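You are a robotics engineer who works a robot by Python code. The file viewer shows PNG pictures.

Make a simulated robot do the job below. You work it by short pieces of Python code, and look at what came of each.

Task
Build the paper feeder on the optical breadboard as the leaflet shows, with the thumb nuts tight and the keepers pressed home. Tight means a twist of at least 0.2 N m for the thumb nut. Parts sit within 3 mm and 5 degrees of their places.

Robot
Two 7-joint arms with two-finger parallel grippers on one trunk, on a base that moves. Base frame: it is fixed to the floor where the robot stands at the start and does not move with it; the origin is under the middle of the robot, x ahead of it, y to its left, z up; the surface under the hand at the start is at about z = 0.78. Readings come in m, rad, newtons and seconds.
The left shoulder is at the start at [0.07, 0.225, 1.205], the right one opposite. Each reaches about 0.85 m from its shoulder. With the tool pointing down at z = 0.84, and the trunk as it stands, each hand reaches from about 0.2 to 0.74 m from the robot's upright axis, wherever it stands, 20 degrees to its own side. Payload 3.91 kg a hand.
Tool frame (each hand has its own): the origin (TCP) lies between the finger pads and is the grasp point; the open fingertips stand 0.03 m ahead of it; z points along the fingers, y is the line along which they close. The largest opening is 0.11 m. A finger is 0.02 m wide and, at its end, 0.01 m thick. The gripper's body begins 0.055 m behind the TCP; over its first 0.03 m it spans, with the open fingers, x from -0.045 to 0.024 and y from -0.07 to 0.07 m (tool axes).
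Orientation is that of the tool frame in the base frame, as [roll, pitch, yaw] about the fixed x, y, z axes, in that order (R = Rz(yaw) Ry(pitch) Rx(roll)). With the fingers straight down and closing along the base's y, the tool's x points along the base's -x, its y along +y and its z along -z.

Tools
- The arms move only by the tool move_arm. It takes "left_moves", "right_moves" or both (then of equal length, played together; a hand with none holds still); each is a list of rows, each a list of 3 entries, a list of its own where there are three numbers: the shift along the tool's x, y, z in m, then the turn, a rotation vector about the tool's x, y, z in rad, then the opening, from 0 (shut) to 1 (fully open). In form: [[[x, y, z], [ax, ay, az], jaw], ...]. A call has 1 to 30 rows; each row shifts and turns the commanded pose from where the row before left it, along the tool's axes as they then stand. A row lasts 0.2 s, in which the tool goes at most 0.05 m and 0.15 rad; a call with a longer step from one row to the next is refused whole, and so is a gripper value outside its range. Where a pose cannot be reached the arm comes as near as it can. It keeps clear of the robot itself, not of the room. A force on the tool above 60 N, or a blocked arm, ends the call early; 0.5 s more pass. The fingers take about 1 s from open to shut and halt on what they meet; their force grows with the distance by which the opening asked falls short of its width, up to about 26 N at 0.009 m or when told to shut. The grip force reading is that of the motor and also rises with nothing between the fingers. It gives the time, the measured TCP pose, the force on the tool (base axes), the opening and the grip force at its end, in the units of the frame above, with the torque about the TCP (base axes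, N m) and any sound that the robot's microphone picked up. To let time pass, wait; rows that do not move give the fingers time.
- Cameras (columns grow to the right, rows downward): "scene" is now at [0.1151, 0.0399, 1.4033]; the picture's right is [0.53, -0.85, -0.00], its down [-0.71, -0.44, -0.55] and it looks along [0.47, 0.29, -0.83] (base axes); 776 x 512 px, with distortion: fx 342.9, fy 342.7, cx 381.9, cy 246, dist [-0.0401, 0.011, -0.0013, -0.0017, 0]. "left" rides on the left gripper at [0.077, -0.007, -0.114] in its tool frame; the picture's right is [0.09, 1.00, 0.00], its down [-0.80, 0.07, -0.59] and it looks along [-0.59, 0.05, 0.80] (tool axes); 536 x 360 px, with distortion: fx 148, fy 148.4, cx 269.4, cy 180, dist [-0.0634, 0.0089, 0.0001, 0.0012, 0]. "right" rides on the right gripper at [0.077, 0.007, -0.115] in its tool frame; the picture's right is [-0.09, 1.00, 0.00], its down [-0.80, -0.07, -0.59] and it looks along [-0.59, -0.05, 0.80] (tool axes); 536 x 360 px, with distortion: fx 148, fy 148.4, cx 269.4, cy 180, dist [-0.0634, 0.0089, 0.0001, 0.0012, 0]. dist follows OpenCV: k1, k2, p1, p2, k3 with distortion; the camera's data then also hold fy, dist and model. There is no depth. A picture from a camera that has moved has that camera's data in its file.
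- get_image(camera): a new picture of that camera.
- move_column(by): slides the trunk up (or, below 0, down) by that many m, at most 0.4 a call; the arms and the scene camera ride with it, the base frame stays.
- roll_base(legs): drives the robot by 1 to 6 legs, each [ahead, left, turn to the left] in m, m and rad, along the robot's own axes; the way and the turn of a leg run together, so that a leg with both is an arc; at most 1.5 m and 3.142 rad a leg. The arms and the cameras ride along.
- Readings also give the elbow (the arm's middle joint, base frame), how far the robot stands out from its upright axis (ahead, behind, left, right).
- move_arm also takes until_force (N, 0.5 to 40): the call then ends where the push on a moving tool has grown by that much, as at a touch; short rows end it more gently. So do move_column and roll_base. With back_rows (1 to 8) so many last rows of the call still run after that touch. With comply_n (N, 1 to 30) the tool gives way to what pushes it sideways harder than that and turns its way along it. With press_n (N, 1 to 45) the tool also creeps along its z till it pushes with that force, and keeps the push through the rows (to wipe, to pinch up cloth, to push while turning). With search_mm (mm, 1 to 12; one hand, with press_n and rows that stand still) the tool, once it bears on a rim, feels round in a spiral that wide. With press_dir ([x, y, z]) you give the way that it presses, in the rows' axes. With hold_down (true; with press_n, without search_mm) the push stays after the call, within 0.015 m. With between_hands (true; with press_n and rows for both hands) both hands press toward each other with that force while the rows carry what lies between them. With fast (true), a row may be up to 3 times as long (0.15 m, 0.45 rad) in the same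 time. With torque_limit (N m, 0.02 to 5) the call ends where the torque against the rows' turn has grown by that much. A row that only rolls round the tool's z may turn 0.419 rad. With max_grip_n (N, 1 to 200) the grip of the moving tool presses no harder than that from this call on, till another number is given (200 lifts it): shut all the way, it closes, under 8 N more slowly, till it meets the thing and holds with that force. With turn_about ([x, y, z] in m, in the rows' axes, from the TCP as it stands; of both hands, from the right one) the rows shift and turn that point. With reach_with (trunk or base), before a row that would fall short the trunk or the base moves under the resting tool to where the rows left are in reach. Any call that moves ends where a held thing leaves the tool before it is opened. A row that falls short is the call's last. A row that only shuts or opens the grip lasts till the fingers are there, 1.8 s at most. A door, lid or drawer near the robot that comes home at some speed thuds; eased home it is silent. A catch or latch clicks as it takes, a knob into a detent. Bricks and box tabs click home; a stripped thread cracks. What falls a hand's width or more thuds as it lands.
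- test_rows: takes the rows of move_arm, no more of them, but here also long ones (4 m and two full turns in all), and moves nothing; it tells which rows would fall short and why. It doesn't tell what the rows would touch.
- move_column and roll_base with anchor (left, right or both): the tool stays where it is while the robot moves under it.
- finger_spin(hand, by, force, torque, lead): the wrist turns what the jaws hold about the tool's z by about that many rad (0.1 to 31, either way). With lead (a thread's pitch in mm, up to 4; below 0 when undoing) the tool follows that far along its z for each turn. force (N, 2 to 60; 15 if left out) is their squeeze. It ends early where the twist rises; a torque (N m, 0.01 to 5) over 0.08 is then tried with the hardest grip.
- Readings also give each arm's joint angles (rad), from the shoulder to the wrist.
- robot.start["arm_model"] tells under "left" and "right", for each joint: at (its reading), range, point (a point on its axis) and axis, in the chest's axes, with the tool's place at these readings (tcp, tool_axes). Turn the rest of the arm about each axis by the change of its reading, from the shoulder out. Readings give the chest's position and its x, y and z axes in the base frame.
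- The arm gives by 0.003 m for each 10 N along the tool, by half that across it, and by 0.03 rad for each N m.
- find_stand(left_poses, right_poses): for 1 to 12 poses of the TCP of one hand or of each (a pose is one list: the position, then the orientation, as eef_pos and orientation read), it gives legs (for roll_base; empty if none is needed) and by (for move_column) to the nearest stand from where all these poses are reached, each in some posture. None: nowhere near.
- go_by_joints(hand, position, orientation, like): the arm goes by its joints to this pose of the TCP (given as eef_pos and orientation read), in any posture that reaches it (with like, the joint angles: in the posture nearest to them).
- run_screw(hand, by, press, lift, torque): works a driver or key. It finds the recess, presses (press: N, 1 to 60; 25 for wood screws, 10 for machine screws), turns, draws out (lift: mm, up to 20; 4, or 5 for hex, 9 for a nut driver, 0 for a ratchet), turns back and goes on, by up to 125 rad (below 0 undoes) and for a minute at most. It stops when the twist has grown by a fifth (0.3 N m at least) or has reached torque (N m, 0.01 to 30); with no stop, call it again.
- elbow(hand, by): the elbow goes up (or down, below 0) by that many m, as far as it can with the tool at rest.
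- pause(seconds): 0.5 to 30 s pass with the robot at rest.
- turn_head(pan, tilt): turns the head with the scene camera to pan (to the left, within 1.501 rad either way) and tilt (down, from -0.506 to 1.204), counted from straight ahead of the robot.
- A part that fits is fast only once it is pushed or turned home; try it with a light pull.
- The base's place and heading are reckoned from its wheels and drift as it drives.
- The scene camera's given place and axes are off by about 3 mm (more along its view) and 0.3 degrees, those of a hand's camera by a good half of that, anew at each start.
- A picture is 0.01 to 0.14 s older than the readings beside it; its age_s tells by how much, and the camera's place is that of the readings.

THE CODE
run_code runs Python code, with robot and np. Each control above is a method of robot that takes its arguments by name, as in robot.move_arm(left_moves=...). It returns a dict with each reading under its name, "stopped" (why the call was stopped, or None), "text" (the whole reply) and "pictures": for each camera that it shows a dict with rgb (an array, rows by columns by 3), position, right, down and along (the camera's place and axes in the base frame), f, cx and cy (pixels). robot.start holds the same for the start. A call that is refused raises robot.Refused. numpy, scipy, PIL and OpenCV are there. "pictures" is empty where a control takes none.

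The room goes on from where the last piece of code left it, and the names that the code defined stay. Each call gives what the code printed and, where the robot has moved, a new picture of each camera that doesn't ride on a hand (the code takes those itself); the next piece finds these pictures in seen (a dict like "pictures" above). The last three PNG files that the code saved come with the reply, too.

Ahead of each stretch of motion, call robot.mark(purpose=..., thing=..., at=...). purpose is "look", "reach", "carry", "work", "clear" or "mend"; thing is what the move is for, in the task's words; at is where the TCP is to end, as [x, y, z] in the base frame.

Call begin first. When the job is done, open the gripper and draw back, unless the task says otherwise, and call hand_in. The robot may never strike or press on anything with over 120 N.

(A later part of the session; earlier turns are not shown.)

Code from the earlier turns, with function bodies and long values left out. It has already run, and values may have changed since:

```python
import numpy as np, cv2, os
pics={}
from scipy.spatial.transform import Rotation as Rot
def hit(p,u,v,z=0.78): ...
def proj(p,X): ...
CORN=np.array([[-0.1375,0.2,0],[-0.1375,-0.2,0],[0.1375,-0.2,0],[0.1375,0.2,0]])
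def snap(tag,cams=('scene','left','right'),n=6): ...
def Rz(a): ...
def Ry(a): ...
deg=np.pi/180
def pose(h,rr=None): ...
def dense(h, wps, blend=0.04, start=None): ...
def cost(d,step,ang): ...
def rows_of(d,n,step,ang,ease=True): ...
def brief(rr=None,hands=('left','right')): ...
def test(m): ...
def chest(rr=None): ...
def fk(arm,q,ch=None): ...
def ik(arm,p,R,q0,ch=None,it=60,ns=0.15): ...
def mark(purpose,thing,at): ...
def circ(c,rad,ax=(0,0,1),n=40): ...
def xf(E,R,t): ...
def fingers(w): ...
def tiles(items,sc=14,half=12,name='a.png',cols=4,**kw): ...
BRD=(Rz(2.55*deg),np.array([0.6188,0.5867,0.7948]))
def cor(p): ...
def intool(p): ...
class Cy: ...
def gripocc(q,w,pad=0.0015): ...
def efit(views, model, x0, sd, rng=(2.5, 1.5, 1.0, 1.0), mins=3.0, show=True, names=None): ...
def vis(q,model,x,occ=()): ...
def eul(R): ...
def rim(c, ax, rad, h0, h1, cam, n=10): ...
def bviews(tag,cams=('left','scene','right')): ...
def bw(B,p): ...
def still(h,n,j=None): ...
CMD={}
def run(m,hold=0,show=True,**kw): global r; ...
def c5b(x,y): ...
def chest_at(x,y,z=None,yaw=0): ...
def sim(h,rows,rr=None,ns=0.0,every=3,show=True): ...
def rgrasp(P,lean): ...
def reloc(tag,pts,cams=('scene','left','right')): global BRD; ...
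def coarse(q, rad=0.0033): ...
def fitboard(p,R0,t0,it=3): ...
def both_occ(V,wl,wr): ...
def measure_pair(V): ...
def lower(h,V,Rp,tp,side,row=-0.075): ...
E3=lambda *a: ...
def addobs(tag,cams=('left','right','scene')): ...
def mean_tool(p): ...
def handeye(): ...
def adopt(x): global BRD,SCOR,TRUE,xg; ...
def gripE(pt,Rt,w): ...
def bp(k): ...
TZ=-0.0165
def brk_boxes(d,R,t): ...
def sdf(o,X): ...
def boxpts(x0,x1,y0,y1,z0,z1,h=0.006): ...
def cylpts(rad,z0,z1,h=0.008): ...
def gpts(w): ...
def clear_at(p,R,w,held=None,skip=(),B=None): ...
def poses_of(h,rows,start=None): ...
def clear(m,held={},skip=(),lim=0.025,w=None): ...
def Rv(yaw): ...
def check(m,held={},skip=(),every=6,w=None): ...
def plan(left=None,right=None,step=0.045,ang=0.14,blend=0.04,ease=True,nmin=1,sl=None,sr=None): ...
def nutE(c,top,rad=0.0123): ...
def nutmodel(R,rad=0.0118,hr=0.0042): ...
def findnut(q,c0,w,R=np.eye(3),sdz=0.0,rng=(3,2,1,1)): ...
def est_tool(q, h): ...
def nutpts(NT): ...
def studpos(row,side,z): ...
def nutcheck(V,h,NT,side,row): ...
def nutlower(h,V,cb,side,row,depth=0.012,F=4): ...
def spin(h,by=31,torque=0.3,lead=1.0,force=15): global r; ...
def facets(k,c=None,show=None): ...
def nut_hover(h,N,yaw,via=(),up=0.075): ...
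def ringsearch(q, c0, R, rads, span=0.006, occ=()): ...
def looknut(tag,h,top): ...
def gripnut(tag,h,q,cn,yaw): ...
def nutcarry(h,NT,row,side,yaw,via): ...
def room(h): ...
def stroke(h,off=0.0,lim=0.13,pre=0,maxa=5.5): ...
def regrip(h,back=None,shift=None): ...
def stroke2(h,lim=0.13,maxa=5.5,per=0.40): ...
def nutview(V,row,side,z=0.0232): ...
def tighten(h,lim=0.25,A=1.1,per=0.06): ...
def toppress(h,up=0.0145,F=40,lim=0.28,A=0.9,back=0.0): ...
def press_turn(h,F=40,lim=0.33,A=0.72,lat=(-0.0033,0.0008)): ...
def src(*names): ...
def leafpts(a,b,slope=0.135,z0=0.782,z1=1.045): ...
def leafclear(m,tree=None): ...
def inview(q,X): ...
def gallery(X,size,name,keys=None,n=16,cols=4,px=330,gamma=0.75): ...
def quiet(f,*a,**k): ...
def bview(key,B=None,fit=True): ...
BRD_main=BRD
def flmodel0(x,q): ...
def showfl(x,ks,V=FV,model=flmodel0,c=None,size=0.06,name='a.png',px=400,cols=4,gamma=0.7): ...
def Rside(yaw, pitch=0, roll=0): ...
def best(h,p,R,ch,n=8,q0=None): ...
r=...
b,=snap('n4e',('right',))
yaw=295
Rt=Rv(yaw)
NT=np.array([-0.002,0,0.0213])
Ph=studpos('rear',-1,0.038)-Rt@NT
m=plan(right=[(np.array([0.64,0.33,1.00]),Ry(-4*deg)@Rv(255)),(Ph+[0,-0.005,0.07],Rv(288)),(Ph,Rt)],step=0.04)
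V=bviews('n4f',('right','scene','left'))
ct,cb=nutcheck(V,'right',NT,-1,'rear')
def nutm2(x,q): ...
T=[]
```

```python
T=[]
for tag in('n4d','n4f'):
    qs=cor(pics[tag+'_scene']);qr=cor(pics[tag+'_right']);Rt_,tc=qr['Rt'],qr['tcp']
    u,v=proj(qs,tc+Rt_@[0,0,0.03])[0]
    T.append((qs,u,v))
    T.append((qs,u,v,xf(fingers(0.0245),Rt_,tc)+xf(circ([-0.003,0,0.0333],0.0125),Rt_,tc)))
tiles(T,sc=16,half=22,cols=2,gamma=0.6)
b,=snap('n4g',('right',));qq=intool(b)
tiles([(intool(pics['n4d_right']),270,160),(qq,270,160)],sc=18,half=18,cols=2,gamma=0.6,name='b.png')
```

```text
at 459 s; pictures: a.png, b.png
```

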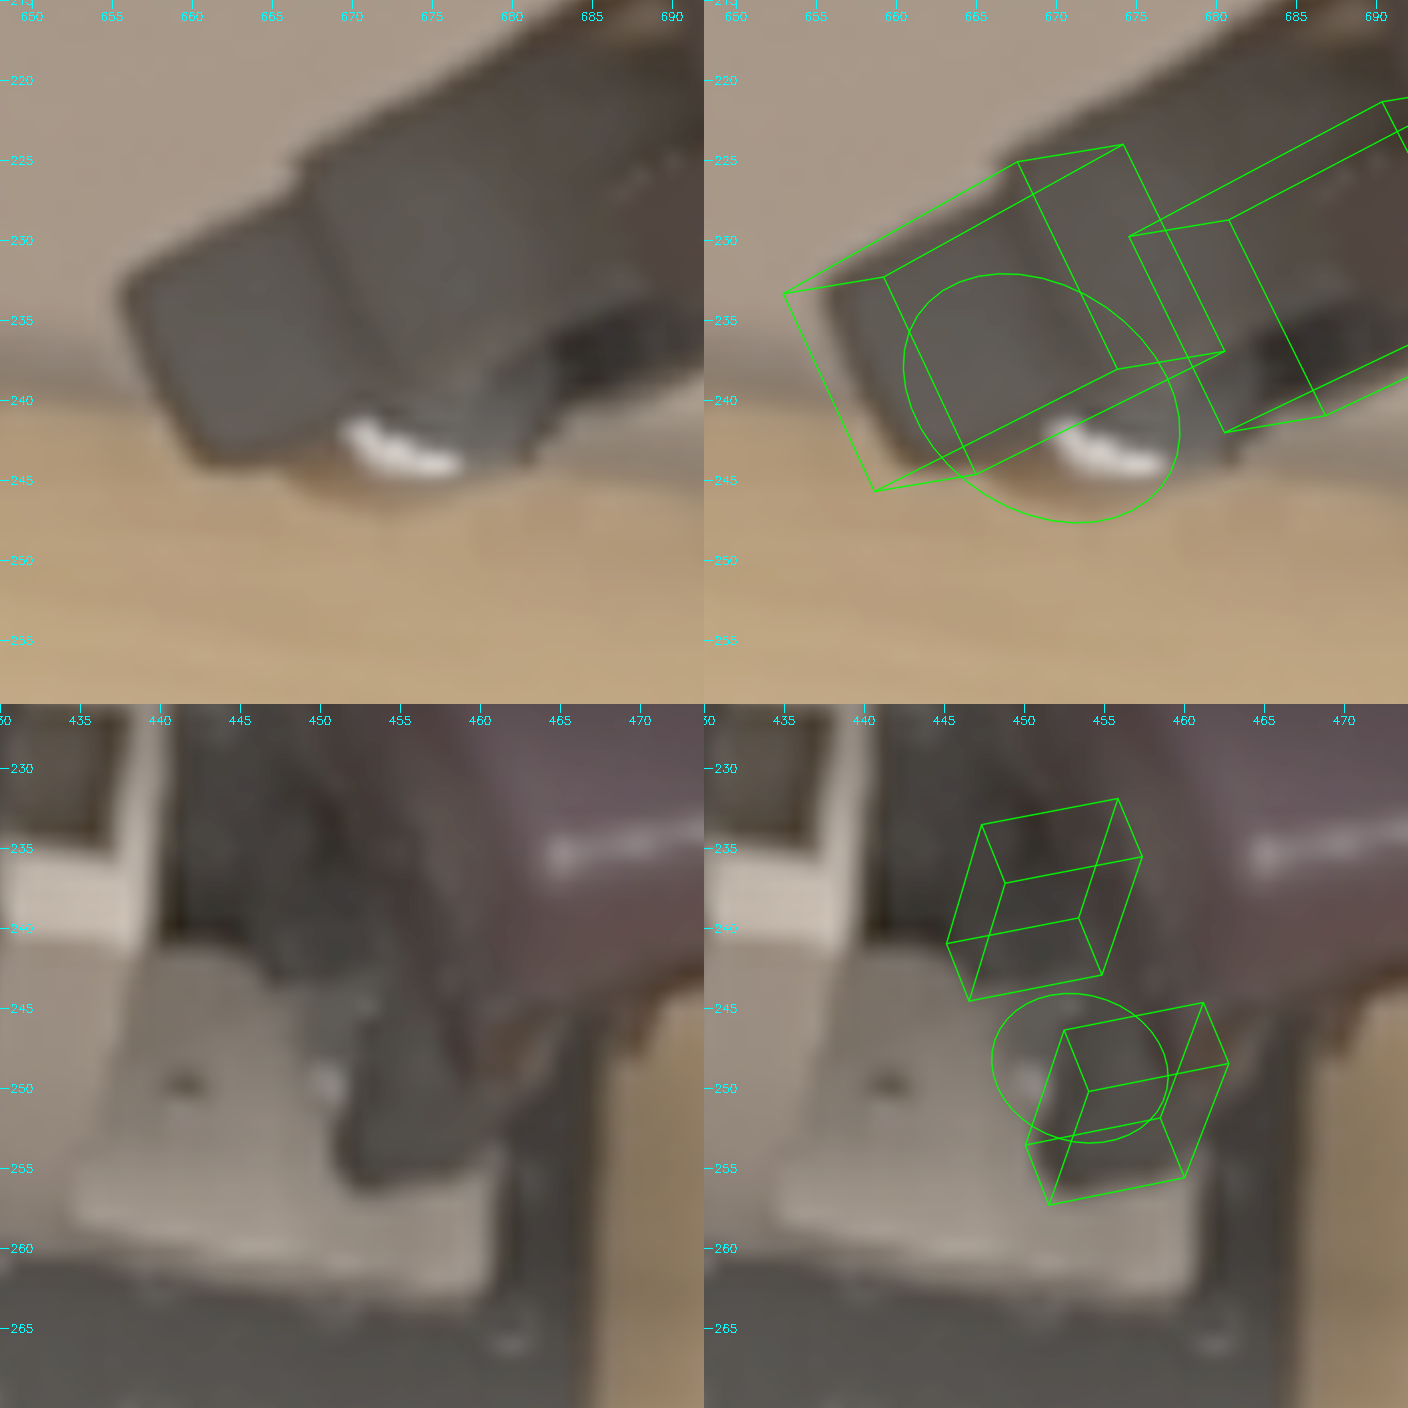

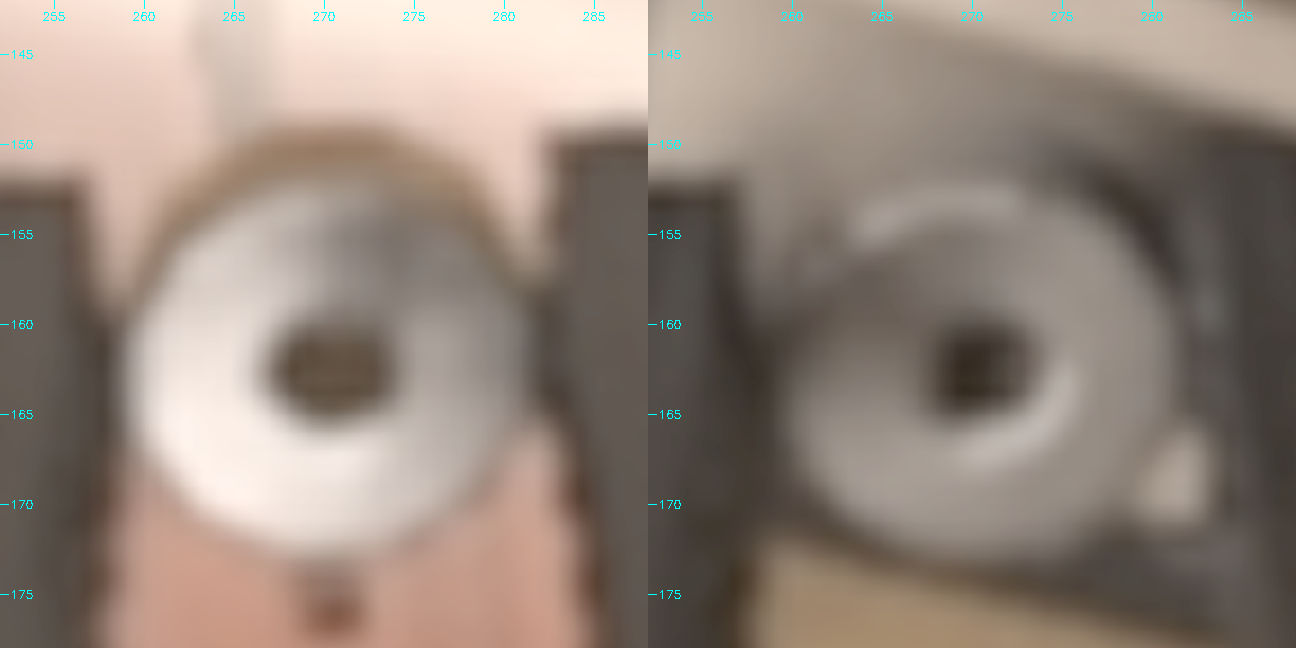

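```python
mark('carry','thumb nut',studpos('rear',-1,0.054))
run(still('right',5,0.0),press_n=4,comply_n=1.5)
snap('n4h',('right','scene'));V=bviews('n4h',('right','scene'));print(V['right']['tcp'])
ct,cb=nutcheck(V,'right',NT,-1,'rear')
```

```text
t 460.6 stopped None
  right [0.6706 0.4188 0.8528] rpy* [  0.03   0.29 -65.64] F [0.9, 1.0, 3.4] M [0.05, -0.02, 0.04] w 0.0245 gf 26.4 q [ 1.56  0.04 -2.29  1.06 -0.91  0.32 -2.43]
  > right joints allow a turn about the tool's z of: [6.283, -0.698]
holes 27 rms 0.07 board [0.6186 0.5777 0.7971] rpy [-0.32 -0.24  1.69]
holes 115 rms 0.11 board [0.6187 0.5771 0.7981] rpy [ 0.1  -0.14  1.66]
[ 0.0489 -0.1595  0.0533]
pts [66] rms 0.28
  x=-1.24(0.09) y=-0.11(0.10) R=11.84(0.07) r=3.49(0.12)
nut in tool [-1.2426 -0.1135 21.3   ] in board [  49.1999 -160.4747   31.9603] off [-0.8001  2.0253] tool tilt [-0.19  0.58]
at 461 s; pictures: scene, a.png
```

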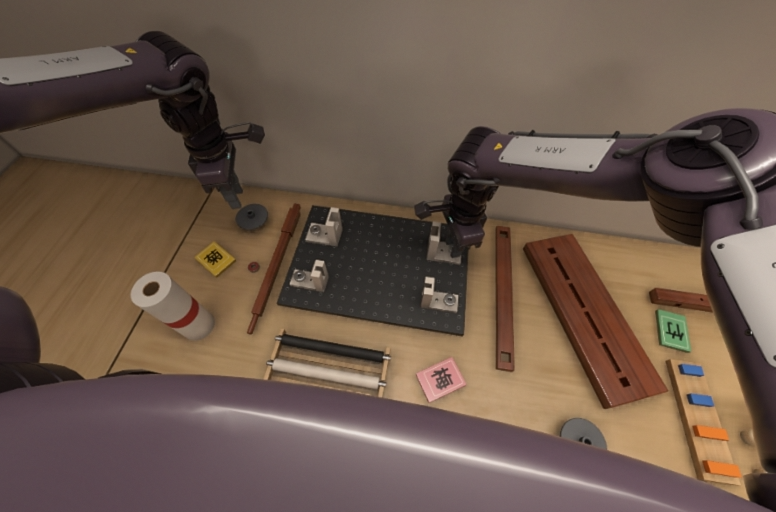

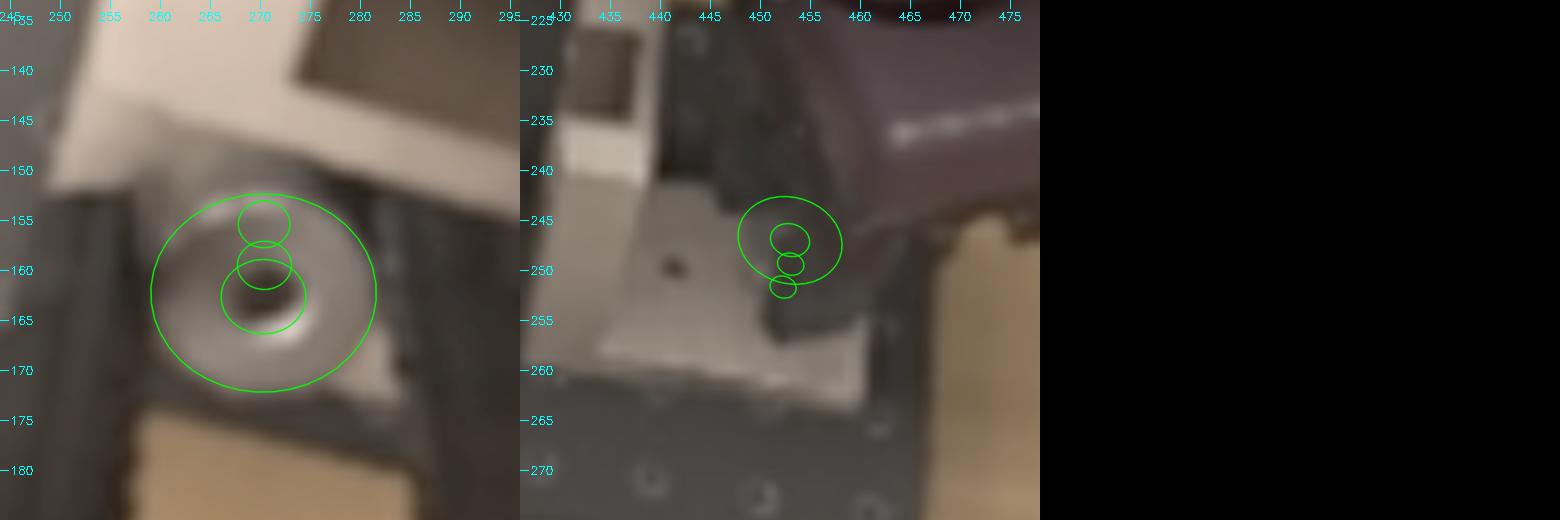

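```python
mark('work','thumb nut',studpos('rear',-1,0.050))
stroke('right',off=-0.003,pre=0)
snap('n4i',('right','scene'));V=bviews('n4i',('right','scene'));print(V['right']['tcp'],np.degrees(V['right']['Rt'][:2,2]))
nutview(V,'rear',-1,z=0.026)
```

```text
stroke: turned 4.67 of 5.28, dz -2.2 mm [0.6687 0.4164 0.8506] [-0.15  0.06 -8.51] F [-0.3, 3.2, 0.9] M [0.07, -0.02, 0.05] w 0.0245 None []
holes 57 rms 0.07 board [0.618  0.5775 0.7958] rpy [-0.03 -0.28  1.82]
holes 115 rms 0.11 board [0.6188 0.5771 0.7978] rpy [ 0.12 -0.15  1.67]
[ 0.0468 -0.1617  0.0525] [-0.381  -0.0893]
at 464 s; pictures: scene, a.png
```

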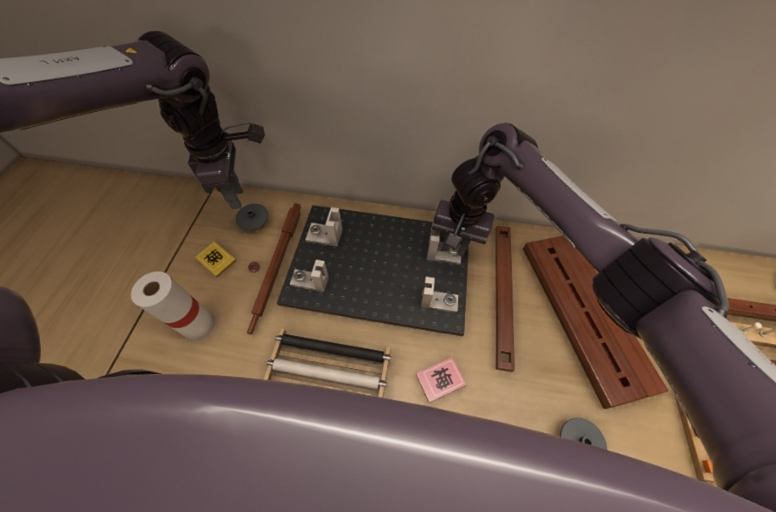

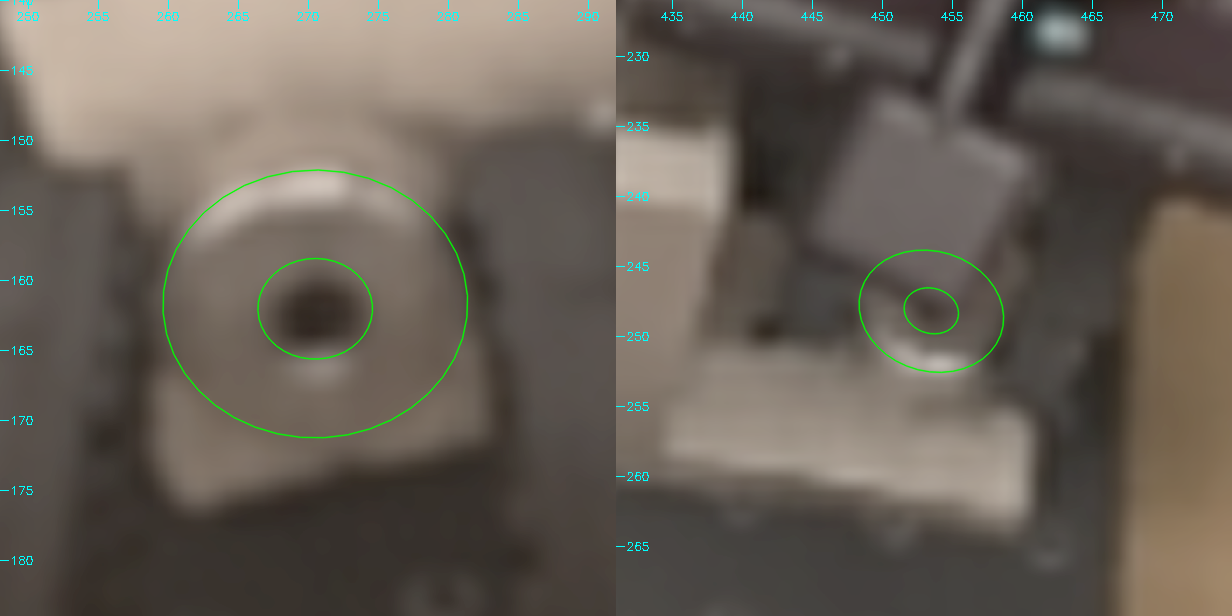

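```python
mark('work','thumb nut',studpos('rear',-1,0.043))
Rt=pose('right')[1];d=Rt.T@BRD[0]@np.array([0.0030,-0.0003,-0.0085])
regrip('right',shift=(d,[0,0,0]))
snap('n4j',('right','scene'));V=bviews('n4j',('right',));print(V['right']['tcp'])
stroke2('right',lim=0.16)
snap('n4k',('right','scene'));V=bviews('n4k',('right','scene'));print(V['right']['tcp'],np.degrees(V['right']['Rt'][:2,2]))
nutview(V,'rear',-1,z=0.026)
```

```text
regrip [0.6731 0.4171 0.8417] F [3.4, 0.5, -0.8] M [-0.01, -0.05, 0.03] w 0.0246 None
holes 28 rms 0.08 board [0.6171 0.5779 0.7953] rpy [-0.27 -0.13  1.68]
[ 0.05   -0.1619  0.043 ]
stroke: turned 4.60 of 5.17 [0.6723 0.4169 0.8411] [ -0.03   0.11 -13.21] F [0.0, 1.2, -0.3] M [0.04, -0.06, 0.04] w 0.0246 None []
holes 46 rms 0.06 board [0.6168 0.5773 0.7974] rpy [-0.   -0.27  1.71]
holes 115 rms 0.11 board [0.6187 0.5771 0.7981] rpy [ 0.1  -0.1   1.68]
[ 0.0495 -0.1623  0.0423] [-0.3182  0.0059]
at 471 s; pictures: scene, a.png
```

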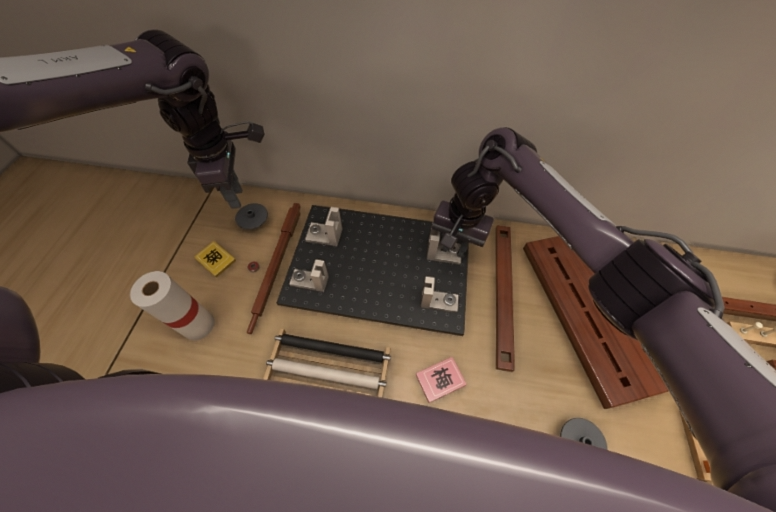

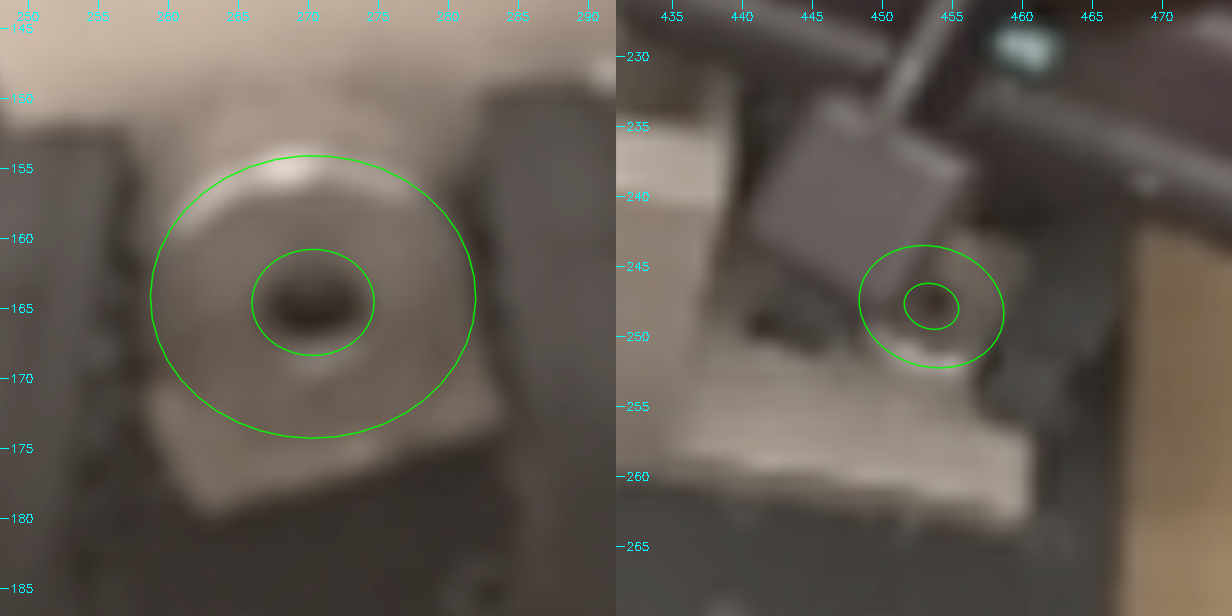

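```python
for i in range(5):
    regrip('right');stroke2('right',lim=0.16)
    if r['stopped']: break
snap('n4l',('right','scene'));V=bviews('n4l',('right','scene'));print(V['right']['tcp'],np.degrees(V['right']['Rt'][:2,2]),room('right'))
nutview(V,'rear',-1)
```

```text
regrip [0.6726 0.4165 0.8416] F [2.1, 0.6, 0.2] M [0.04, -0.11, -0.03] w 0.0245 None
stroke: turned 4.57 of 5.14 [0.6733 0.4159 0.8414] [ -0.03   0.06 -14.01] F [2.0, 2.0, -0.2] M [0.08, -0.02, -0.02] w 0.0245 None []
regrip [0.6728 0.4164 0.8405] F [-1.0, -1.6, 2.1] M [0.01, -0.07, 0.04] w 0.0245 None
stroke: turned 4.56 of 5.13 [0.6735 0.4163 0.8403] [  0.03  -0.11 -14.36] F [4.4, 1.3, -0.7] M [0.01, -0.05, 0.04] w 0.0245 None []
regrip [0.673  0.4166 0.8404] F [-0.8, -1.2, 0.2] M [-0.01, -0.02, -0.01] w 0.0246 None
stroke: turned 4.39 of 5.15 [0.6717 0.4166 0.8414] [-0.03  0.   -3.3 ] F [-0.3, 0.6, 0.3] M [0.01, -0.04, -0.11] w 0.0245 stopped in row 13 (right hand): the torque grew by the amount asked; the commanded pose is now the measured one []
holes 59 rms 0.07 board [0.6177 0.5776 0.7968] rpy [ 0.05 -0.19  1.7 ]
holes 114 rms 0.11 board [0.6189 0.577  0.7977] rpy [ 0.12 -0.11  1.68]
[ 0.0489 -0.1623  0.0425] [-0.2175 -0.0269] (0.7570000000000001, 4.943)
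at 495 s; pictures: scene, a.png
```

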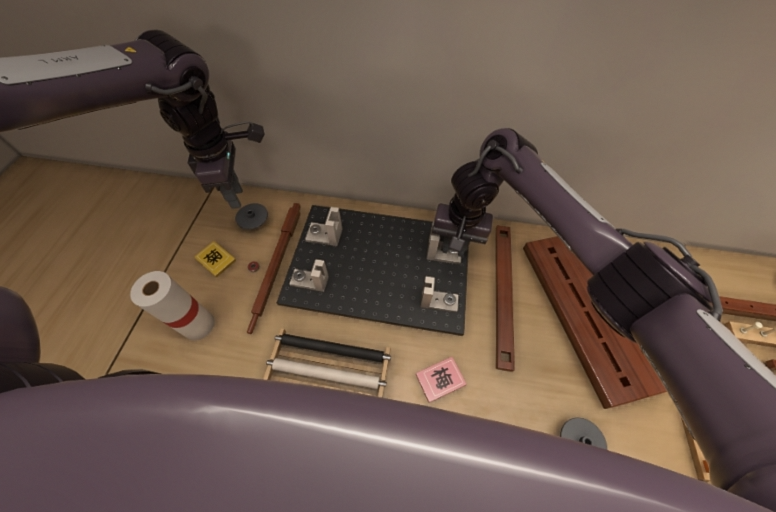

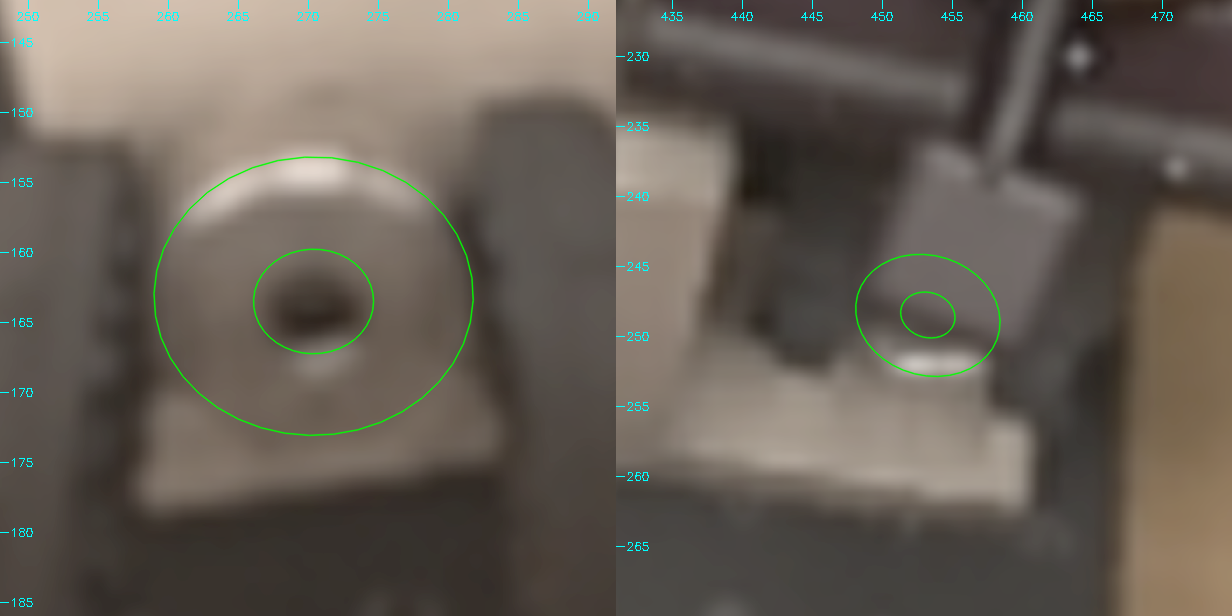

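```python
mark('work','thumb nut',studpos('rear',-1,0.0545))
Rt=pose('right')[1];d=Rt.T@np.array([0.0008,0,0])
run({'right_moves':[[[0,0,0],[0,0,0],0.30],[[float(d[0]),float(d[1]),-0.0085],[0,0,-0.14],0.30],[[0,0,-0.007],[0,0,-0.14],0.30],[[0,0,0],[0,0,0],0.115]]})
snap('n4m',('right','scene'));V=bviews('n4m',('right',));tc=V['right']['tcp'];print(tc)
if np.abs(tc[:2]-[0.05,-0.1625]).max()<0.0018:
    run({'right_moves':[[[0,0,0.0015],[0,0,0],0.115]]*7},until_force=4,show=False);print('touch',pose('right')[0],r['right_wrist_force'],r['stopped'])
    Rt=pose('right')[1];d=Rt.T@np.array([-0.0028,-0.001,0])/3
    run({'right_moves':[[[float(d[0]),float(d[1]),0],[0,0,0],0.115]]*3+[[[0,0,0],[0,0,0],0.115]]*3},press_n=42,hold_down=True)
```

```text
meas-cmd right [ 0.7 -0.1 -0.2] [-0.27  0.16  0.3 ]
t 497.0 stopped None
  right [0.6732 0.4165 0.8567] rpy* [-0.26  0.23 13.04] F [0.3, 0.1, 0.4] M [-0.01, -0.03, 0.03] w 0.0125 gf 0.2 q [ 1.06  0.11 -1.1   0.79 -1.45 -0.63  1.86]
  > right joints allow a turn about the tool's z of: [1.222, -5.585]
holes 70 rms 0.11 board [0.6174 0.5773 0.7974] rpy [ 0.12 -0.18  1.69]
[ 0.0503 -0.1626  0.0583]
touch [0.6736 0.416  0.8526] [-0.2, -0.3, 0.3] stopped in row 5 (right hand): the force on the tool changed by as much as was asked; the commanded pose now lies on the row's line, as far along as the tool got
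t 499.9 stopped None
  right [0.6736 0.4154 0.8526] rpy* [ 0.09 -0.11 13.04] F [-3.2, -3.6, 43.4] M [0.05, 0.23, 0.01] w 0.0123 gf 0.0 q [ 1.06  0.1  -1.11  0.76 -1.42 -0.63  1.82]
  > right joints allow a turn about the tool's z of: [3.142, -5.585]
at 500 s; pictures: scene
```

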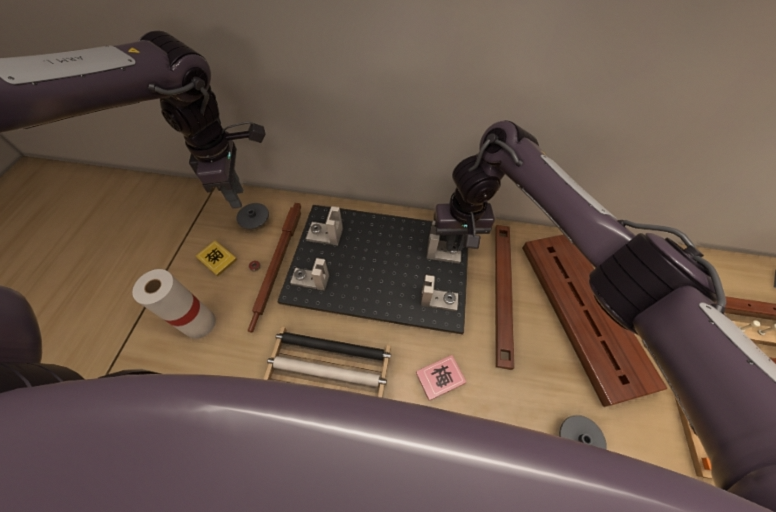

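```python
run({'right_moves':[[[0,0,0],[0,0,0.06],0.115]]*11},press_n=42,torque_limit=0.31)
```

```text
t 503.3 stopped None
  right [0.6734 0.4152 0.8526] rpy* [ -0.03  -0.11 -24.16] F [-6.0, -6.0, 39.5] M [0.11, 0.13, 0.23] w 0.0123 gf 0.1 q [ 1.01  0.08 -0.97  0.74 -1.44 -0.76  2.41]
  > right joints allow a turn about the tool's z of: [2.618, -6.283]
at 503 s; pictures: scene
```

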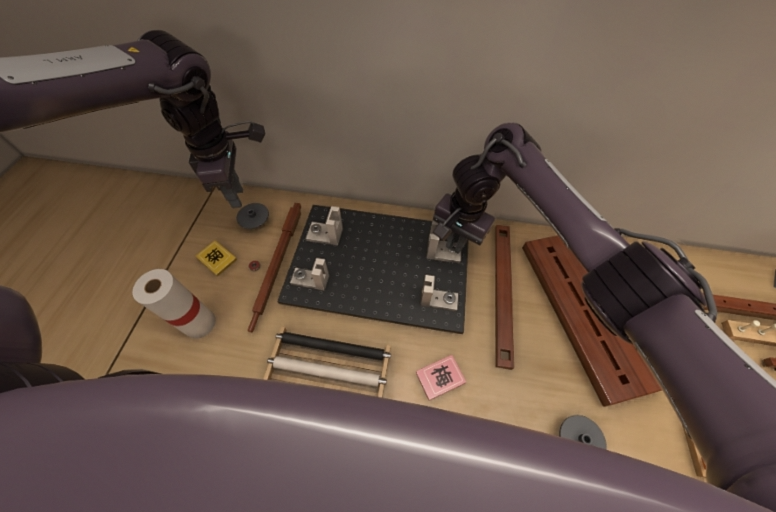

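```python
Rt=pose('right')[1];w=Rt.T@(0.02*np.array([0.95,-0.3,0]))/2;d=Rt.T@np.array([-0.0008,-0.0008,0])/2
run({'right_moves':[[[float(d[0]),float(d[1]),0],[float(w[0]),float(w[1]),0],0.115]]*2+[[[0,0,0],[0,0,0],0.115]]*2},press_n=44,hold_down=True,turn_about=[0,0,0.03],show=False);brief(hands=('right',))
Mz0=r['right_moment'][2];lim=float(np.clip(0.29-Mz0,0.08,0.2))
run({'right_moves':[[[0,0,0],[0,0,0.04],0.115]]*9},press_n=44,torque_limit=lim,show=False);brief(hands=('right',));print(lim)
```

```text
t 504.2 stopped None
  right [0.6732 0.415  0.8527] rpy* [  1.01  -0.29 -24.27] F [-1.3, -2.1, 46.8] M [-0.42, 0.3, 0.17] w 0.0126 gf 0.7 q [ 1.    0.1  -0.96  0.78 -1.44 -0.75  2.42]
  > right joints allow a turn about the tool's z of: [2.443, -6.283]
t 508.3 stopped None
  right [0.6745 0.4143 0.8539] rpy* [  0.55  -0.23 -44.78] F [3.2, -4.0, 44.3] M [-0.38, 0.33, 0.3] w 0.0126 gf 0.6 q [ 0.97  0.09 -0.88  0.75 -1.44 -0.83  2.74]
  > right joints allow a turn about the tool's z of: [2.094, -6.283]
0.11999999999999997
at 508 s; pictures: scene
```

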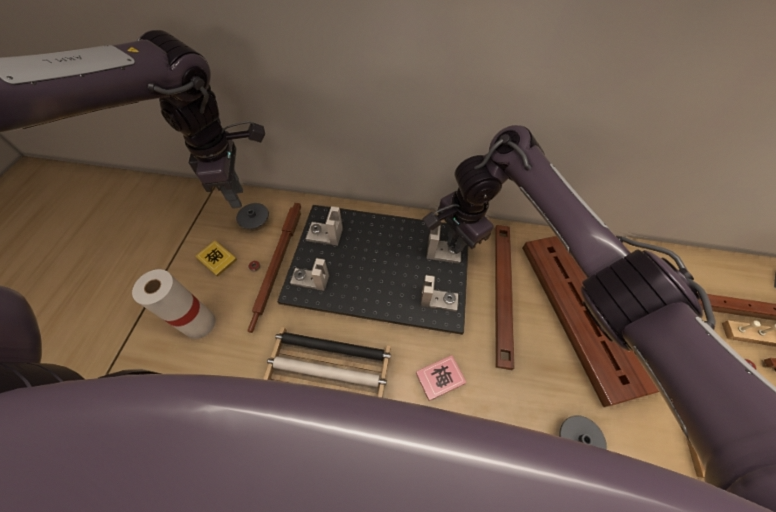

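```python
r=robot.pause(seconds=0.5);brief(hands=('right','left'));print(r['right_mean force'],r['chest position'])
```

```text
t 508.8 stopped None
  right [0.6745 0.4143 0.8539] rpy* [  0.61   0.06 -44.9 ] F [2.9, -5.1, 43.0] M [-0.38, 0.34, 0.22] w 0.0126 gf 1.0 q [ 0.97  0.08 -0.88  0.75 -1.44 -0.83  2.74]
  left [0.6364 0.8873 0.9558] rpy* [  0.09  -0.11 110.39] F [0.3, 0.3, 1.0] M [0.0, 0.01, -0.01] w 0.0305 gf 0.2 q [ 1.78  0.95 -2.15  1.33 -1.2   0.21 -2.4 ]
[2.11, -4.19, 43.44] [0.1121, 0.4764, 1.2862]
at 509 s; pictures: scene
```

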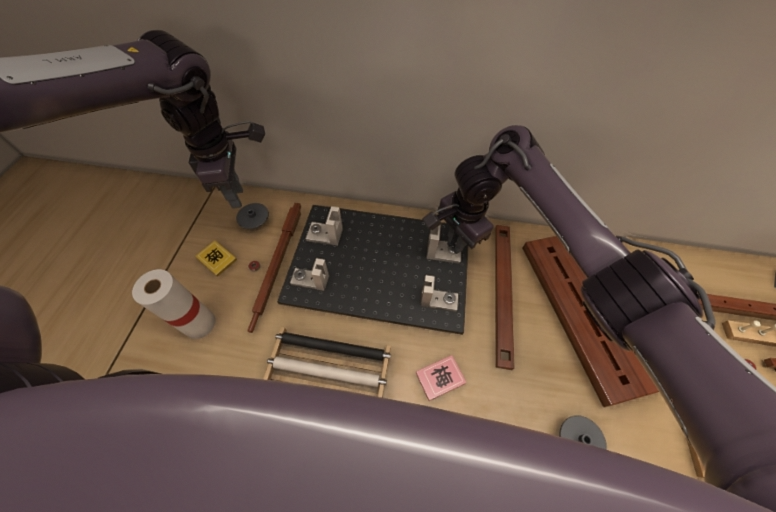

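```python
Rt=pose('right')[1];w=Rt.T@(-0.0115*np.array([0.75,-0.66,0]))/2;d=Rt.T@np.array([0.0002,-0.0005,0])/2
run({'right_moves':[[[float(d[0]),float(d[1]),0],[float(w[0]),float(w[1]),0],0.115]]*2+[[[0,0,0],[0,0,0],0.115]]*1},press_n=44,hold_down=True,turn_about=[0,0,0.03],show=False);brief(hands=('right',))
Mz0=r['right_moment'][2];lim=float(np.clip(0.29-Mz0,0.08,0.2))
run({'right_moves':[[[0,0,0],[0,0,0.04],0.115]]*4},press_n=44,torque_limit=lim,show=False);brief(hands=('right',));print(lim)
```

```text
t 509.8 stopped None
  right [0.6746 0.4144 0.8539] rpy* [  0.49   0.06 -44.9 ] F [2.6, -5.6, 41.4] M [-0.41, 0.34, 0.11] w 0.0127 gf 1.1 q [ 0.98  0.08 -0.88  0.75 -1.44 -0.83  2.74]
  > right joints allow a turn about the tool's z of: [2.094, -6.283]
t 510.7 stopped stopped in row 2 (right hand): the torque grew by the amount asked; the commanded pose is now the measured one
  right [0.6784 0.4139 0.8539] rpy* [  0.21  -0.11 -46.04] F [2.8, -0.4, 2.1] M [0.01, -0.05, 0.01] w 0.0123 gf 0.0 q [ 0.97  0.08 -0.87  0.76 -1.46 -0.84  2.78]
  > right joints allow a turn about the tool's z of: [2.443, -6.283]
  > stopped in row 2 (right hand): the torque grew by the amount asked; the commanded pose is now the measured one
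0.18
at 511 s; pictures: scene
```

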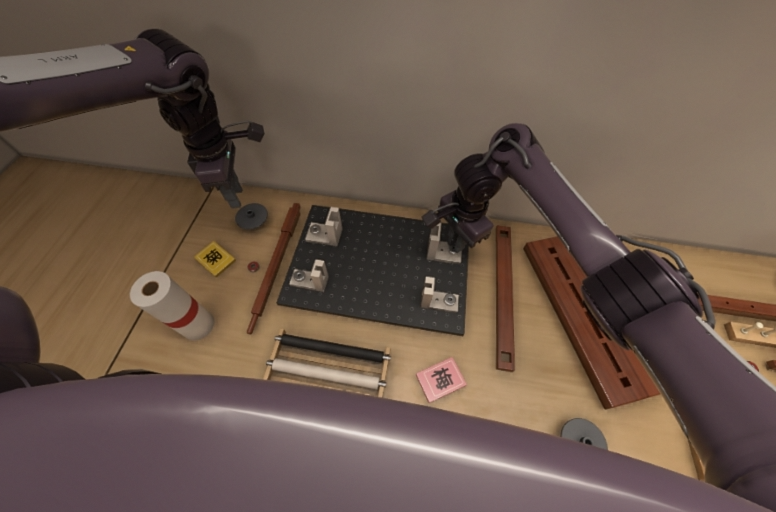

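```python
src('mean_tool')
VS=quiet(bview,'n4d_scene');VA=quiet(bview,'A_scene',(Rz(2.3*deg),np.array([0.62,0.587,0.798])));
print(VA['position'])
def flmodel(x,q):   # x,y, disc-top z
    return flmodel0(np.r_[x[:3],0.040,x[2]+0.0131,0.00836,0.0051,0.009],q)
x2=np.r_[hit(VS,585.5,441,0.0194)[:2],0.0063];print(x2)
chestocc=[]
xF2=efit([(VS,[]),(VA,[])],flmodel,x2,[.004,.004,0],names='x y z'.split(),rng=(3,2,1.5,1))
def rollmodel0(x,q):
    cx,cy,zt,R,rc=x;ax=np.array([0,0,1.]);c=lambda z:np.array([cx,cy,z])
    return circ(c(zt),R,n=73)+circ(c(zt),rc,n=37)+rim(c(0),ax,R,TZ+0.003,zt-0.003,q['position'],n=30)+circ(c(TZ),R,n=73),[Cy(R,TZ,zt,t=c(0))]
VF=quiet(bview,'fl0_left',BRD_main);VFs=quiet(bview,'fl0_scene',BRD_main);VN=quiet(bview,'n4d_left')
xRo=efit([(VS,[]),(VFs,[]),(VF,gripocc(VF,0.04)),(VN,gripocc(VN,0.03))],rollmodel0,[-0.2077,0.3554,0.159,0.034,0.0135],[.003,.003,.003,.002,.001],names='x y zt R rc'.split())
showfl(xF2,[0,1],[VS,VA],flmodel,cols=2);showfl(xRo,[0,1,2,3],[VS,VFs,VF,VN],rollmodel0,c=np.r_[xRo[:2],0.08],size=0.14,name='b.png')
def chain(h,wps,q0=None,p0=None,ch=None,ns=0.05,step=0.04,show=True,every=4):
    ch=ch or chest();q=np.array(r[h+'_joint angles'] if q0 is None else q0,float);p,R,_,_=fk(h,q,ch)
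    d=dense(h,wps,0.04,(p,R));n=int(np.ceil(cost(d,step,0.14)[-1]))+1;rows=rows_of(d,n,step,0.14,False);worst=(0,9)
    for i,a in enumerate(rows):
        p=p+R@a[0];R=R@Rot.from_rotvec(a[1]).as_matrix();q,e,mg,el=ik(h,p,R,q,ch,it=16,ns=ns);worst=(max(worst[0],e),min(worst[1],mg))
        if show and (i%every==every-1 or i==n-1): print('  ',i,np.round(p,3),np.round(q,2),'e %.3f'%e,'elbow',np.round(el,2))
    return q,worst
F1w=bw(BRD,[0.0728,0.336,0.0378]);ROLLw=bw(BRD,[*xRo[:2],xRo[2]]);print(F1w,ROLLw)
q1,w=chain('left',[(F1w,Rv(110))]);print(w)
q2,w=chain('left',[(F1w+[0,0,0.1],),(ROLLw+[0.06,0,0.09],Rv(110)),(ROLLw+[0,0,0.07],),(ROLLw+[0,0,0.034],)],q0=q1);print(w)
```

```text
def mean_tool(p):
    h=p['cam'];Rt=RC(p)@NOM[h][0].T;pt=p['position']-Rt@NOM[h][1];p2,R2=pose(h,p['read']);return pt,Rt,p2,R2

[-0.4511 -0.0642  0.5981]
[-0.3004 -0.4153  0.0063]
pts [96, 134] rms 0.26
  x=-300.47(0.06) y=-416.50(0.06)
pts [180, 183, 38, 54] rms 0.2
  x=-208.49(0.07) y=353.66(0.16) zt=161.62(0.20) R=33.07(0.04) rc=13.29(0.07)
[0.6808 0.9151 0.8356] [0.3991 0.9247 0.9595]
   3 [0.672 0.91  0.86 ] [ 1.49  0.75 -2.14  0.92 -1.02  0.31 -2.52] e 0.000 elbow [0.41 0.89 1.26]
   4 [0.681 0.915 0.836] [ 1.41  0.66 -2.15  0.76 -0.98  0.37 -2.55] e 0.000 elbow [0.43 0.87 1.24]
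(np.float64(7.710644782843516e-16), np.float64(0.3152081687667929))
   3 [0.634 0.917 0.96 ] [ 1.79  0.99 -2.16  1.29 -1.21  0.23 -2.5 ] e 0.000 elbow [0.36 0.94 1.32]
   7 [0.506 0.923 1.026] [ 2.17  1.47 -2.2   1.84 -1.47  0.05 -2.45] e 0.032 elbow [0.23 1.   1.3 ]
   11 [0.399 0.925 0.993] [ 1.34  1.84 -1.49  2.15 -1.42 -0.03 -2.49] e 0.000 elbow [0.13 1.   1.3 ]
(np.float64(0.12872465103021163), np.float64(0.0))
at 511 s; pictures: a.png, b.png
```

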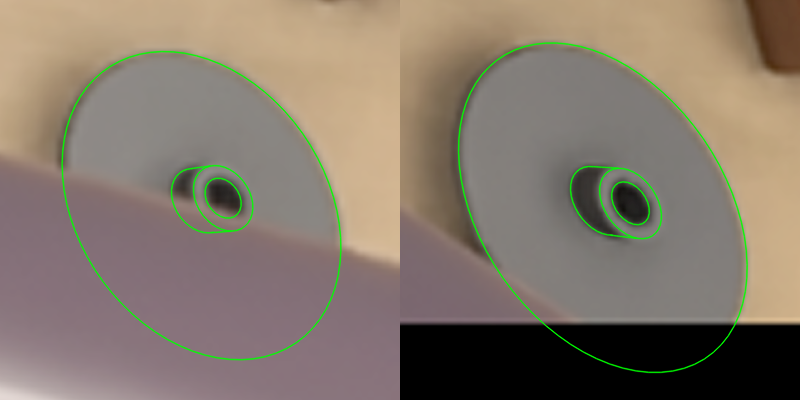

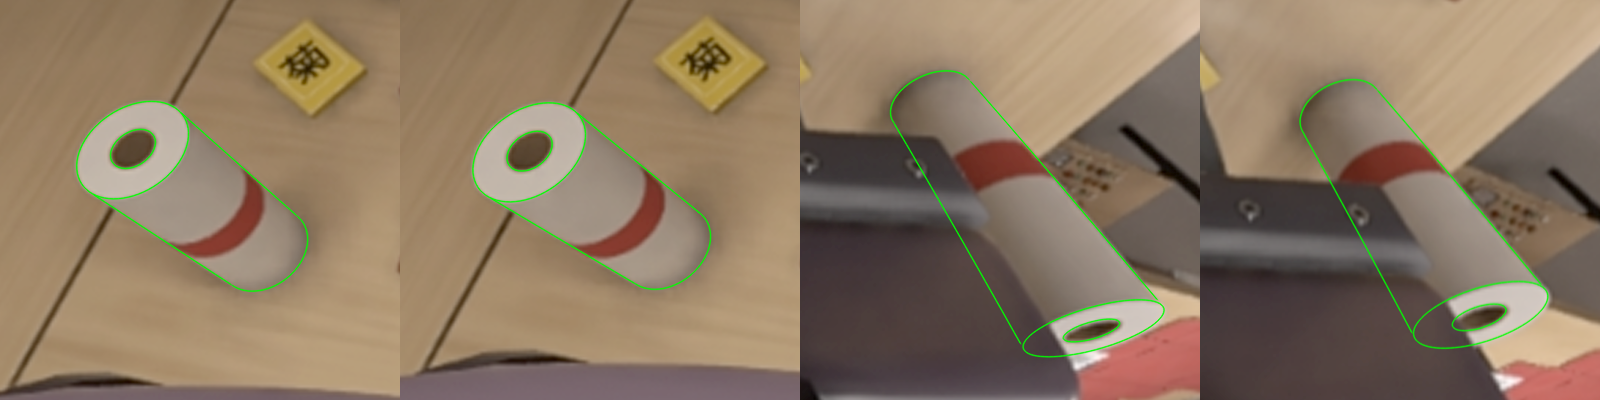

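```python
c0_,R0_=chest()
RG=np.array([*ROLLw[:2],0.7813+0.089])
for dz in(0,0.05,0.10):
    ch=(c0_+[0,0,dz],R0_);print('dz',dz)
    q1b,e,mg,el=ik('left',F1w+[0,0,0.1],Rv(110),q1,ch);print(' lifted',np.round(q1b,2),round(e,3),round(mg,2))
    q2,w=chain('left',[(ROLLw+[0.09,0,0.075],Rv(110)),(ROLLw+[0,0,0.062],),(ROLLw+[0,0,0.034],)],q0=q1b,ch=ch,ns=0.15,every=3);print(w)
    for yaw,pitch in((-70,10),(-50,10),(-85,15)):
        Rs_=Rside(yaw,pitch);zz=Rs_[:,2]
        q3,w=chain('left',[(ROLLw+[0,0,0.07],),(ROLLw-0.09*zz*[1,1,0]+[0,0,0.04],Rside(yaw,60)),(RG-0.085*zz,Rs_),(RG,)],q0=q2,ch=ch,ns=0.15,show=False);print('   side',yaw,pitch,np.round(q3,2),np.round(w,3))
```

```text
dz 0
 lifted [ 1.68  0.79 -2.19  1.   -1.14  0.35 -2.54] 0.0 0.32
   2 [0.593 0.92  0.981] [ 1.91  1.14 -2.19  1.49 -1.28  0.16 -2.47] e 0.000 elbow [0.32 0.97 1.32]
   5 [0.505 0.924 1.024] [ 2.19  1.47 -2.22  1.84 -1.47  0.05 -2.46] e 0.029 elbow [0.23 1.   1.3 ]
   8 [0.408 0.925 1.022] [ 1.46  1.82 -1.47  2.15 -1.47  0.02 -2.47] e 0.045 elbow [0.13 1.   1.29]
   9 [0.399 0.925 0.993] [ 1.3   1.84 -1.46  2.15 -1.41 -0.02 -2.49] e 0.000 elbow [0.13 1.   1.31]
(np.float64(0.09657824860838422), np.float64(0.0))
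   side -70 10 [ 1.9   1.82 -2.57  1.4  -0.23  1.47 -2.77] [0.275 0.   ]
   side -50 10 [ 2.2   2.14 -2.57  1.37 -0.63  1.21 -2.95] [0.199 0.   ]
   side -85 15 [-1.15  1.61  0.53  1.32  0.15  1.51 -2.57] [0.401 0.   ]
dz 0.05
 lifted [ 1.55  0.74 -2.16  0.9  -1.06  0.34 -2.55] 0.0 0.4
   2 [0.593 0.92  0.981] [ 1.73  1.12 -2.12  1.44 -1.18  0.12 -2.48] e 0.000 elbow [0.33 0.96 1.35]
   5 [0.505 0.924 1.024] [ 1.9   1.46 -2.09  1.81 -1.38 -0.01 -2.47] e 0.000 elbow [0.23 1.   1.34]
   8 [0.408 0.925 1.022] [ 1.73  1.81 -1.88  2.1  -1.45 -0.11 -2.52] e 0.000 elbow [0.13 1.   1.32]
   9 [0.399 0.925 0.993] [ 1.56  1.81 -1.85  2.09 -1.31 -0.14 -2.54] e 0.000 elbow [0.13 1.   1.33]
(np.float64(8.173229402936428e-16), np.float64(0.0023041314738634355))
   side -70 10 [-0.08  1.13 -0.98  0.88  0.47  1.58 -2.21] [0.    0.056]
   side -50 10 [-0.46  1.1  -0.63  1.06  0.73  1.28 -1.99] [0.027 0.   ]
   side -85 15 [-1.15  1.6   0.53  1.33  0.05  1.49 -2.74] [0.451 0.   ]
dz 0.1
 lifted [ 1.41  0.67 -2.15  0.76 -0.98  0.37 -2.55] 0.0 0.42
   2 [0.593 0.92  0.981] [ 1.57  1.08 -2.06  1.36 -1.08  0.1  -2.5 ] e 0.000 elbow [0.34 0.96 1.38]
   5 [0.505 0.924 1.024] [ 1.67  1.43 -2.01  1.75 -1.23 -0.05 -2.49] e 0.000 elbow [0.25 1.   1.38]
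   8 [0.408 0.925 1.022] [ 1.46  1.75 -1.84  2.04 -1.22 -0.15 -2.54] e 0.000 elbow [0.15 1.   1.39]
   9 [0.399 0.925 0.993] [ 1.29  1.73 -1.8   2.02 -1.09 -0.17 -2.56] e 0.000 elbow [0.16 1.   1.39]
(np.float64(1.0763127883177877e-15), np.float64(0.19944587167308336))
   side -70 10 [ 0.11  0.94 -1.13  0.55  0.19  1.69 -2.49] [0.016 0.107]
   side -50 10 [-0.28  0.94 -0.7   0.81  0.53  1.4  -2.16] [0.    0.037]
   side -85 15 [ 0.31  0.71 -1.32  0.09  0.57  1.98 -2.18] [0.14 0.  ]
at 511 s; pictures: none, as the robot has not moved
```

```python
F2w=bw(BRD,[*xF2[:2],0.0378]);print(F2w)
pr,Rr=pose('right');CMD.pop('right',None)
for dz in(0,0.06):
  ch=(c0_+[0,0,dz],R0_)
  for yaw in(0,45,90):
    q,w=chain('right',[(pr+[0,0,0.08],),(F2w+[0.1,0,0.1],Rv(yaw)),(F2w+[0,0,0.03],),(F2w,)],ch=ch,show=False,ns=0.15);print(dz,yaw,np.round(q,2),np.round(w,3))
m=plan(right=[(pr+[0,-0.005,0.085],Rr,0.2),(F2w+[0.13,0,0.11],Rv(20),0.28),(F2w+[0,0,0.03],Rv(45))],left=[(F1w+[0,0,0.065],Rv(110),0.28),(F1w+[0,0,0.028],)])
check(m)
```

```text
[0.3292 0.1522 0.8356]
0 0 [ 1.13  1.56 -2.01  2.26 -0.82 -0.52  2.08] [0.082 0.   ]
0 45 [ 1.15  1.56 -2.03  2.26 -0.82 -0.52  1.29] [0.078 0.   ]
0 90 [ 1.15  1.56 -2.03  2.26 -0.82 -0.52  0.51] [0.077 0.   ]
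0.06 0 [ 0.8   1.41 -1.83  2.08 -0.64 -0.54  1.99] [0.046 0.   ]
0.06 45 [ 0.81  1.41 -1.85  2.08 -0.64 -0.54  1.21] [0.043 0.   ]
0.06 90 [ 0.82  1.41 -1.85  2.08 -0.64 -0.53  0.42] [0.039 0.   ]
15 rows: right hand would fall short: row 2, 3 (row 2: joint 5, 7 at its end (1 is at the shoulder); short by 0.03 m and 0.0 rad; another posture of the arm reaches the last pose; with reach_with the robot looks for a place from which the rows are in reach)
 clearance left {}
 clearance right {'fing-RR': (19, 0)}
   5 [0.663 0.904 0.926] [ 1.69  0.85 -2.17  1.13 -1.13  0.28 -2.47] e 0.000 elbow [0.39 0.92 1.3 ]
   11 [0.681 0.915 0.885] [ 1.56  0.74 -2.19  0.92 -1.04  0.36 -2.52] e 0.000 elbow [0.42 0.89 1.27]
   14 [0.681 0.915 0.868] [ 1.52  0.72 -2.19  0.88 -1.01  0.37 -2.52] e 0.000 elbow [0.42 0.89 1.26]
   5 [0.577 0.293 0.942] [ 1.36  0.75 -1.55  1.73 -1.46 -0.17  2.82] e 0.000 elbow [0.41 0.06 1.24]
   11 [0.407 0.153 0.915] [ 1.24  1.5  -1.68  2.26 -1.23 -0.29  1.78] e 0.000 elbow [ 0.22 -0.05  1.27]
   14 [0.327 0.153 0.865] [ 1.06  1.63 -1.85  2.34 -0.92 -0.49  1.33] e 0.000 elbow [ 0.18 -0.05  1.28]
at 511 s; pictures: scene
```

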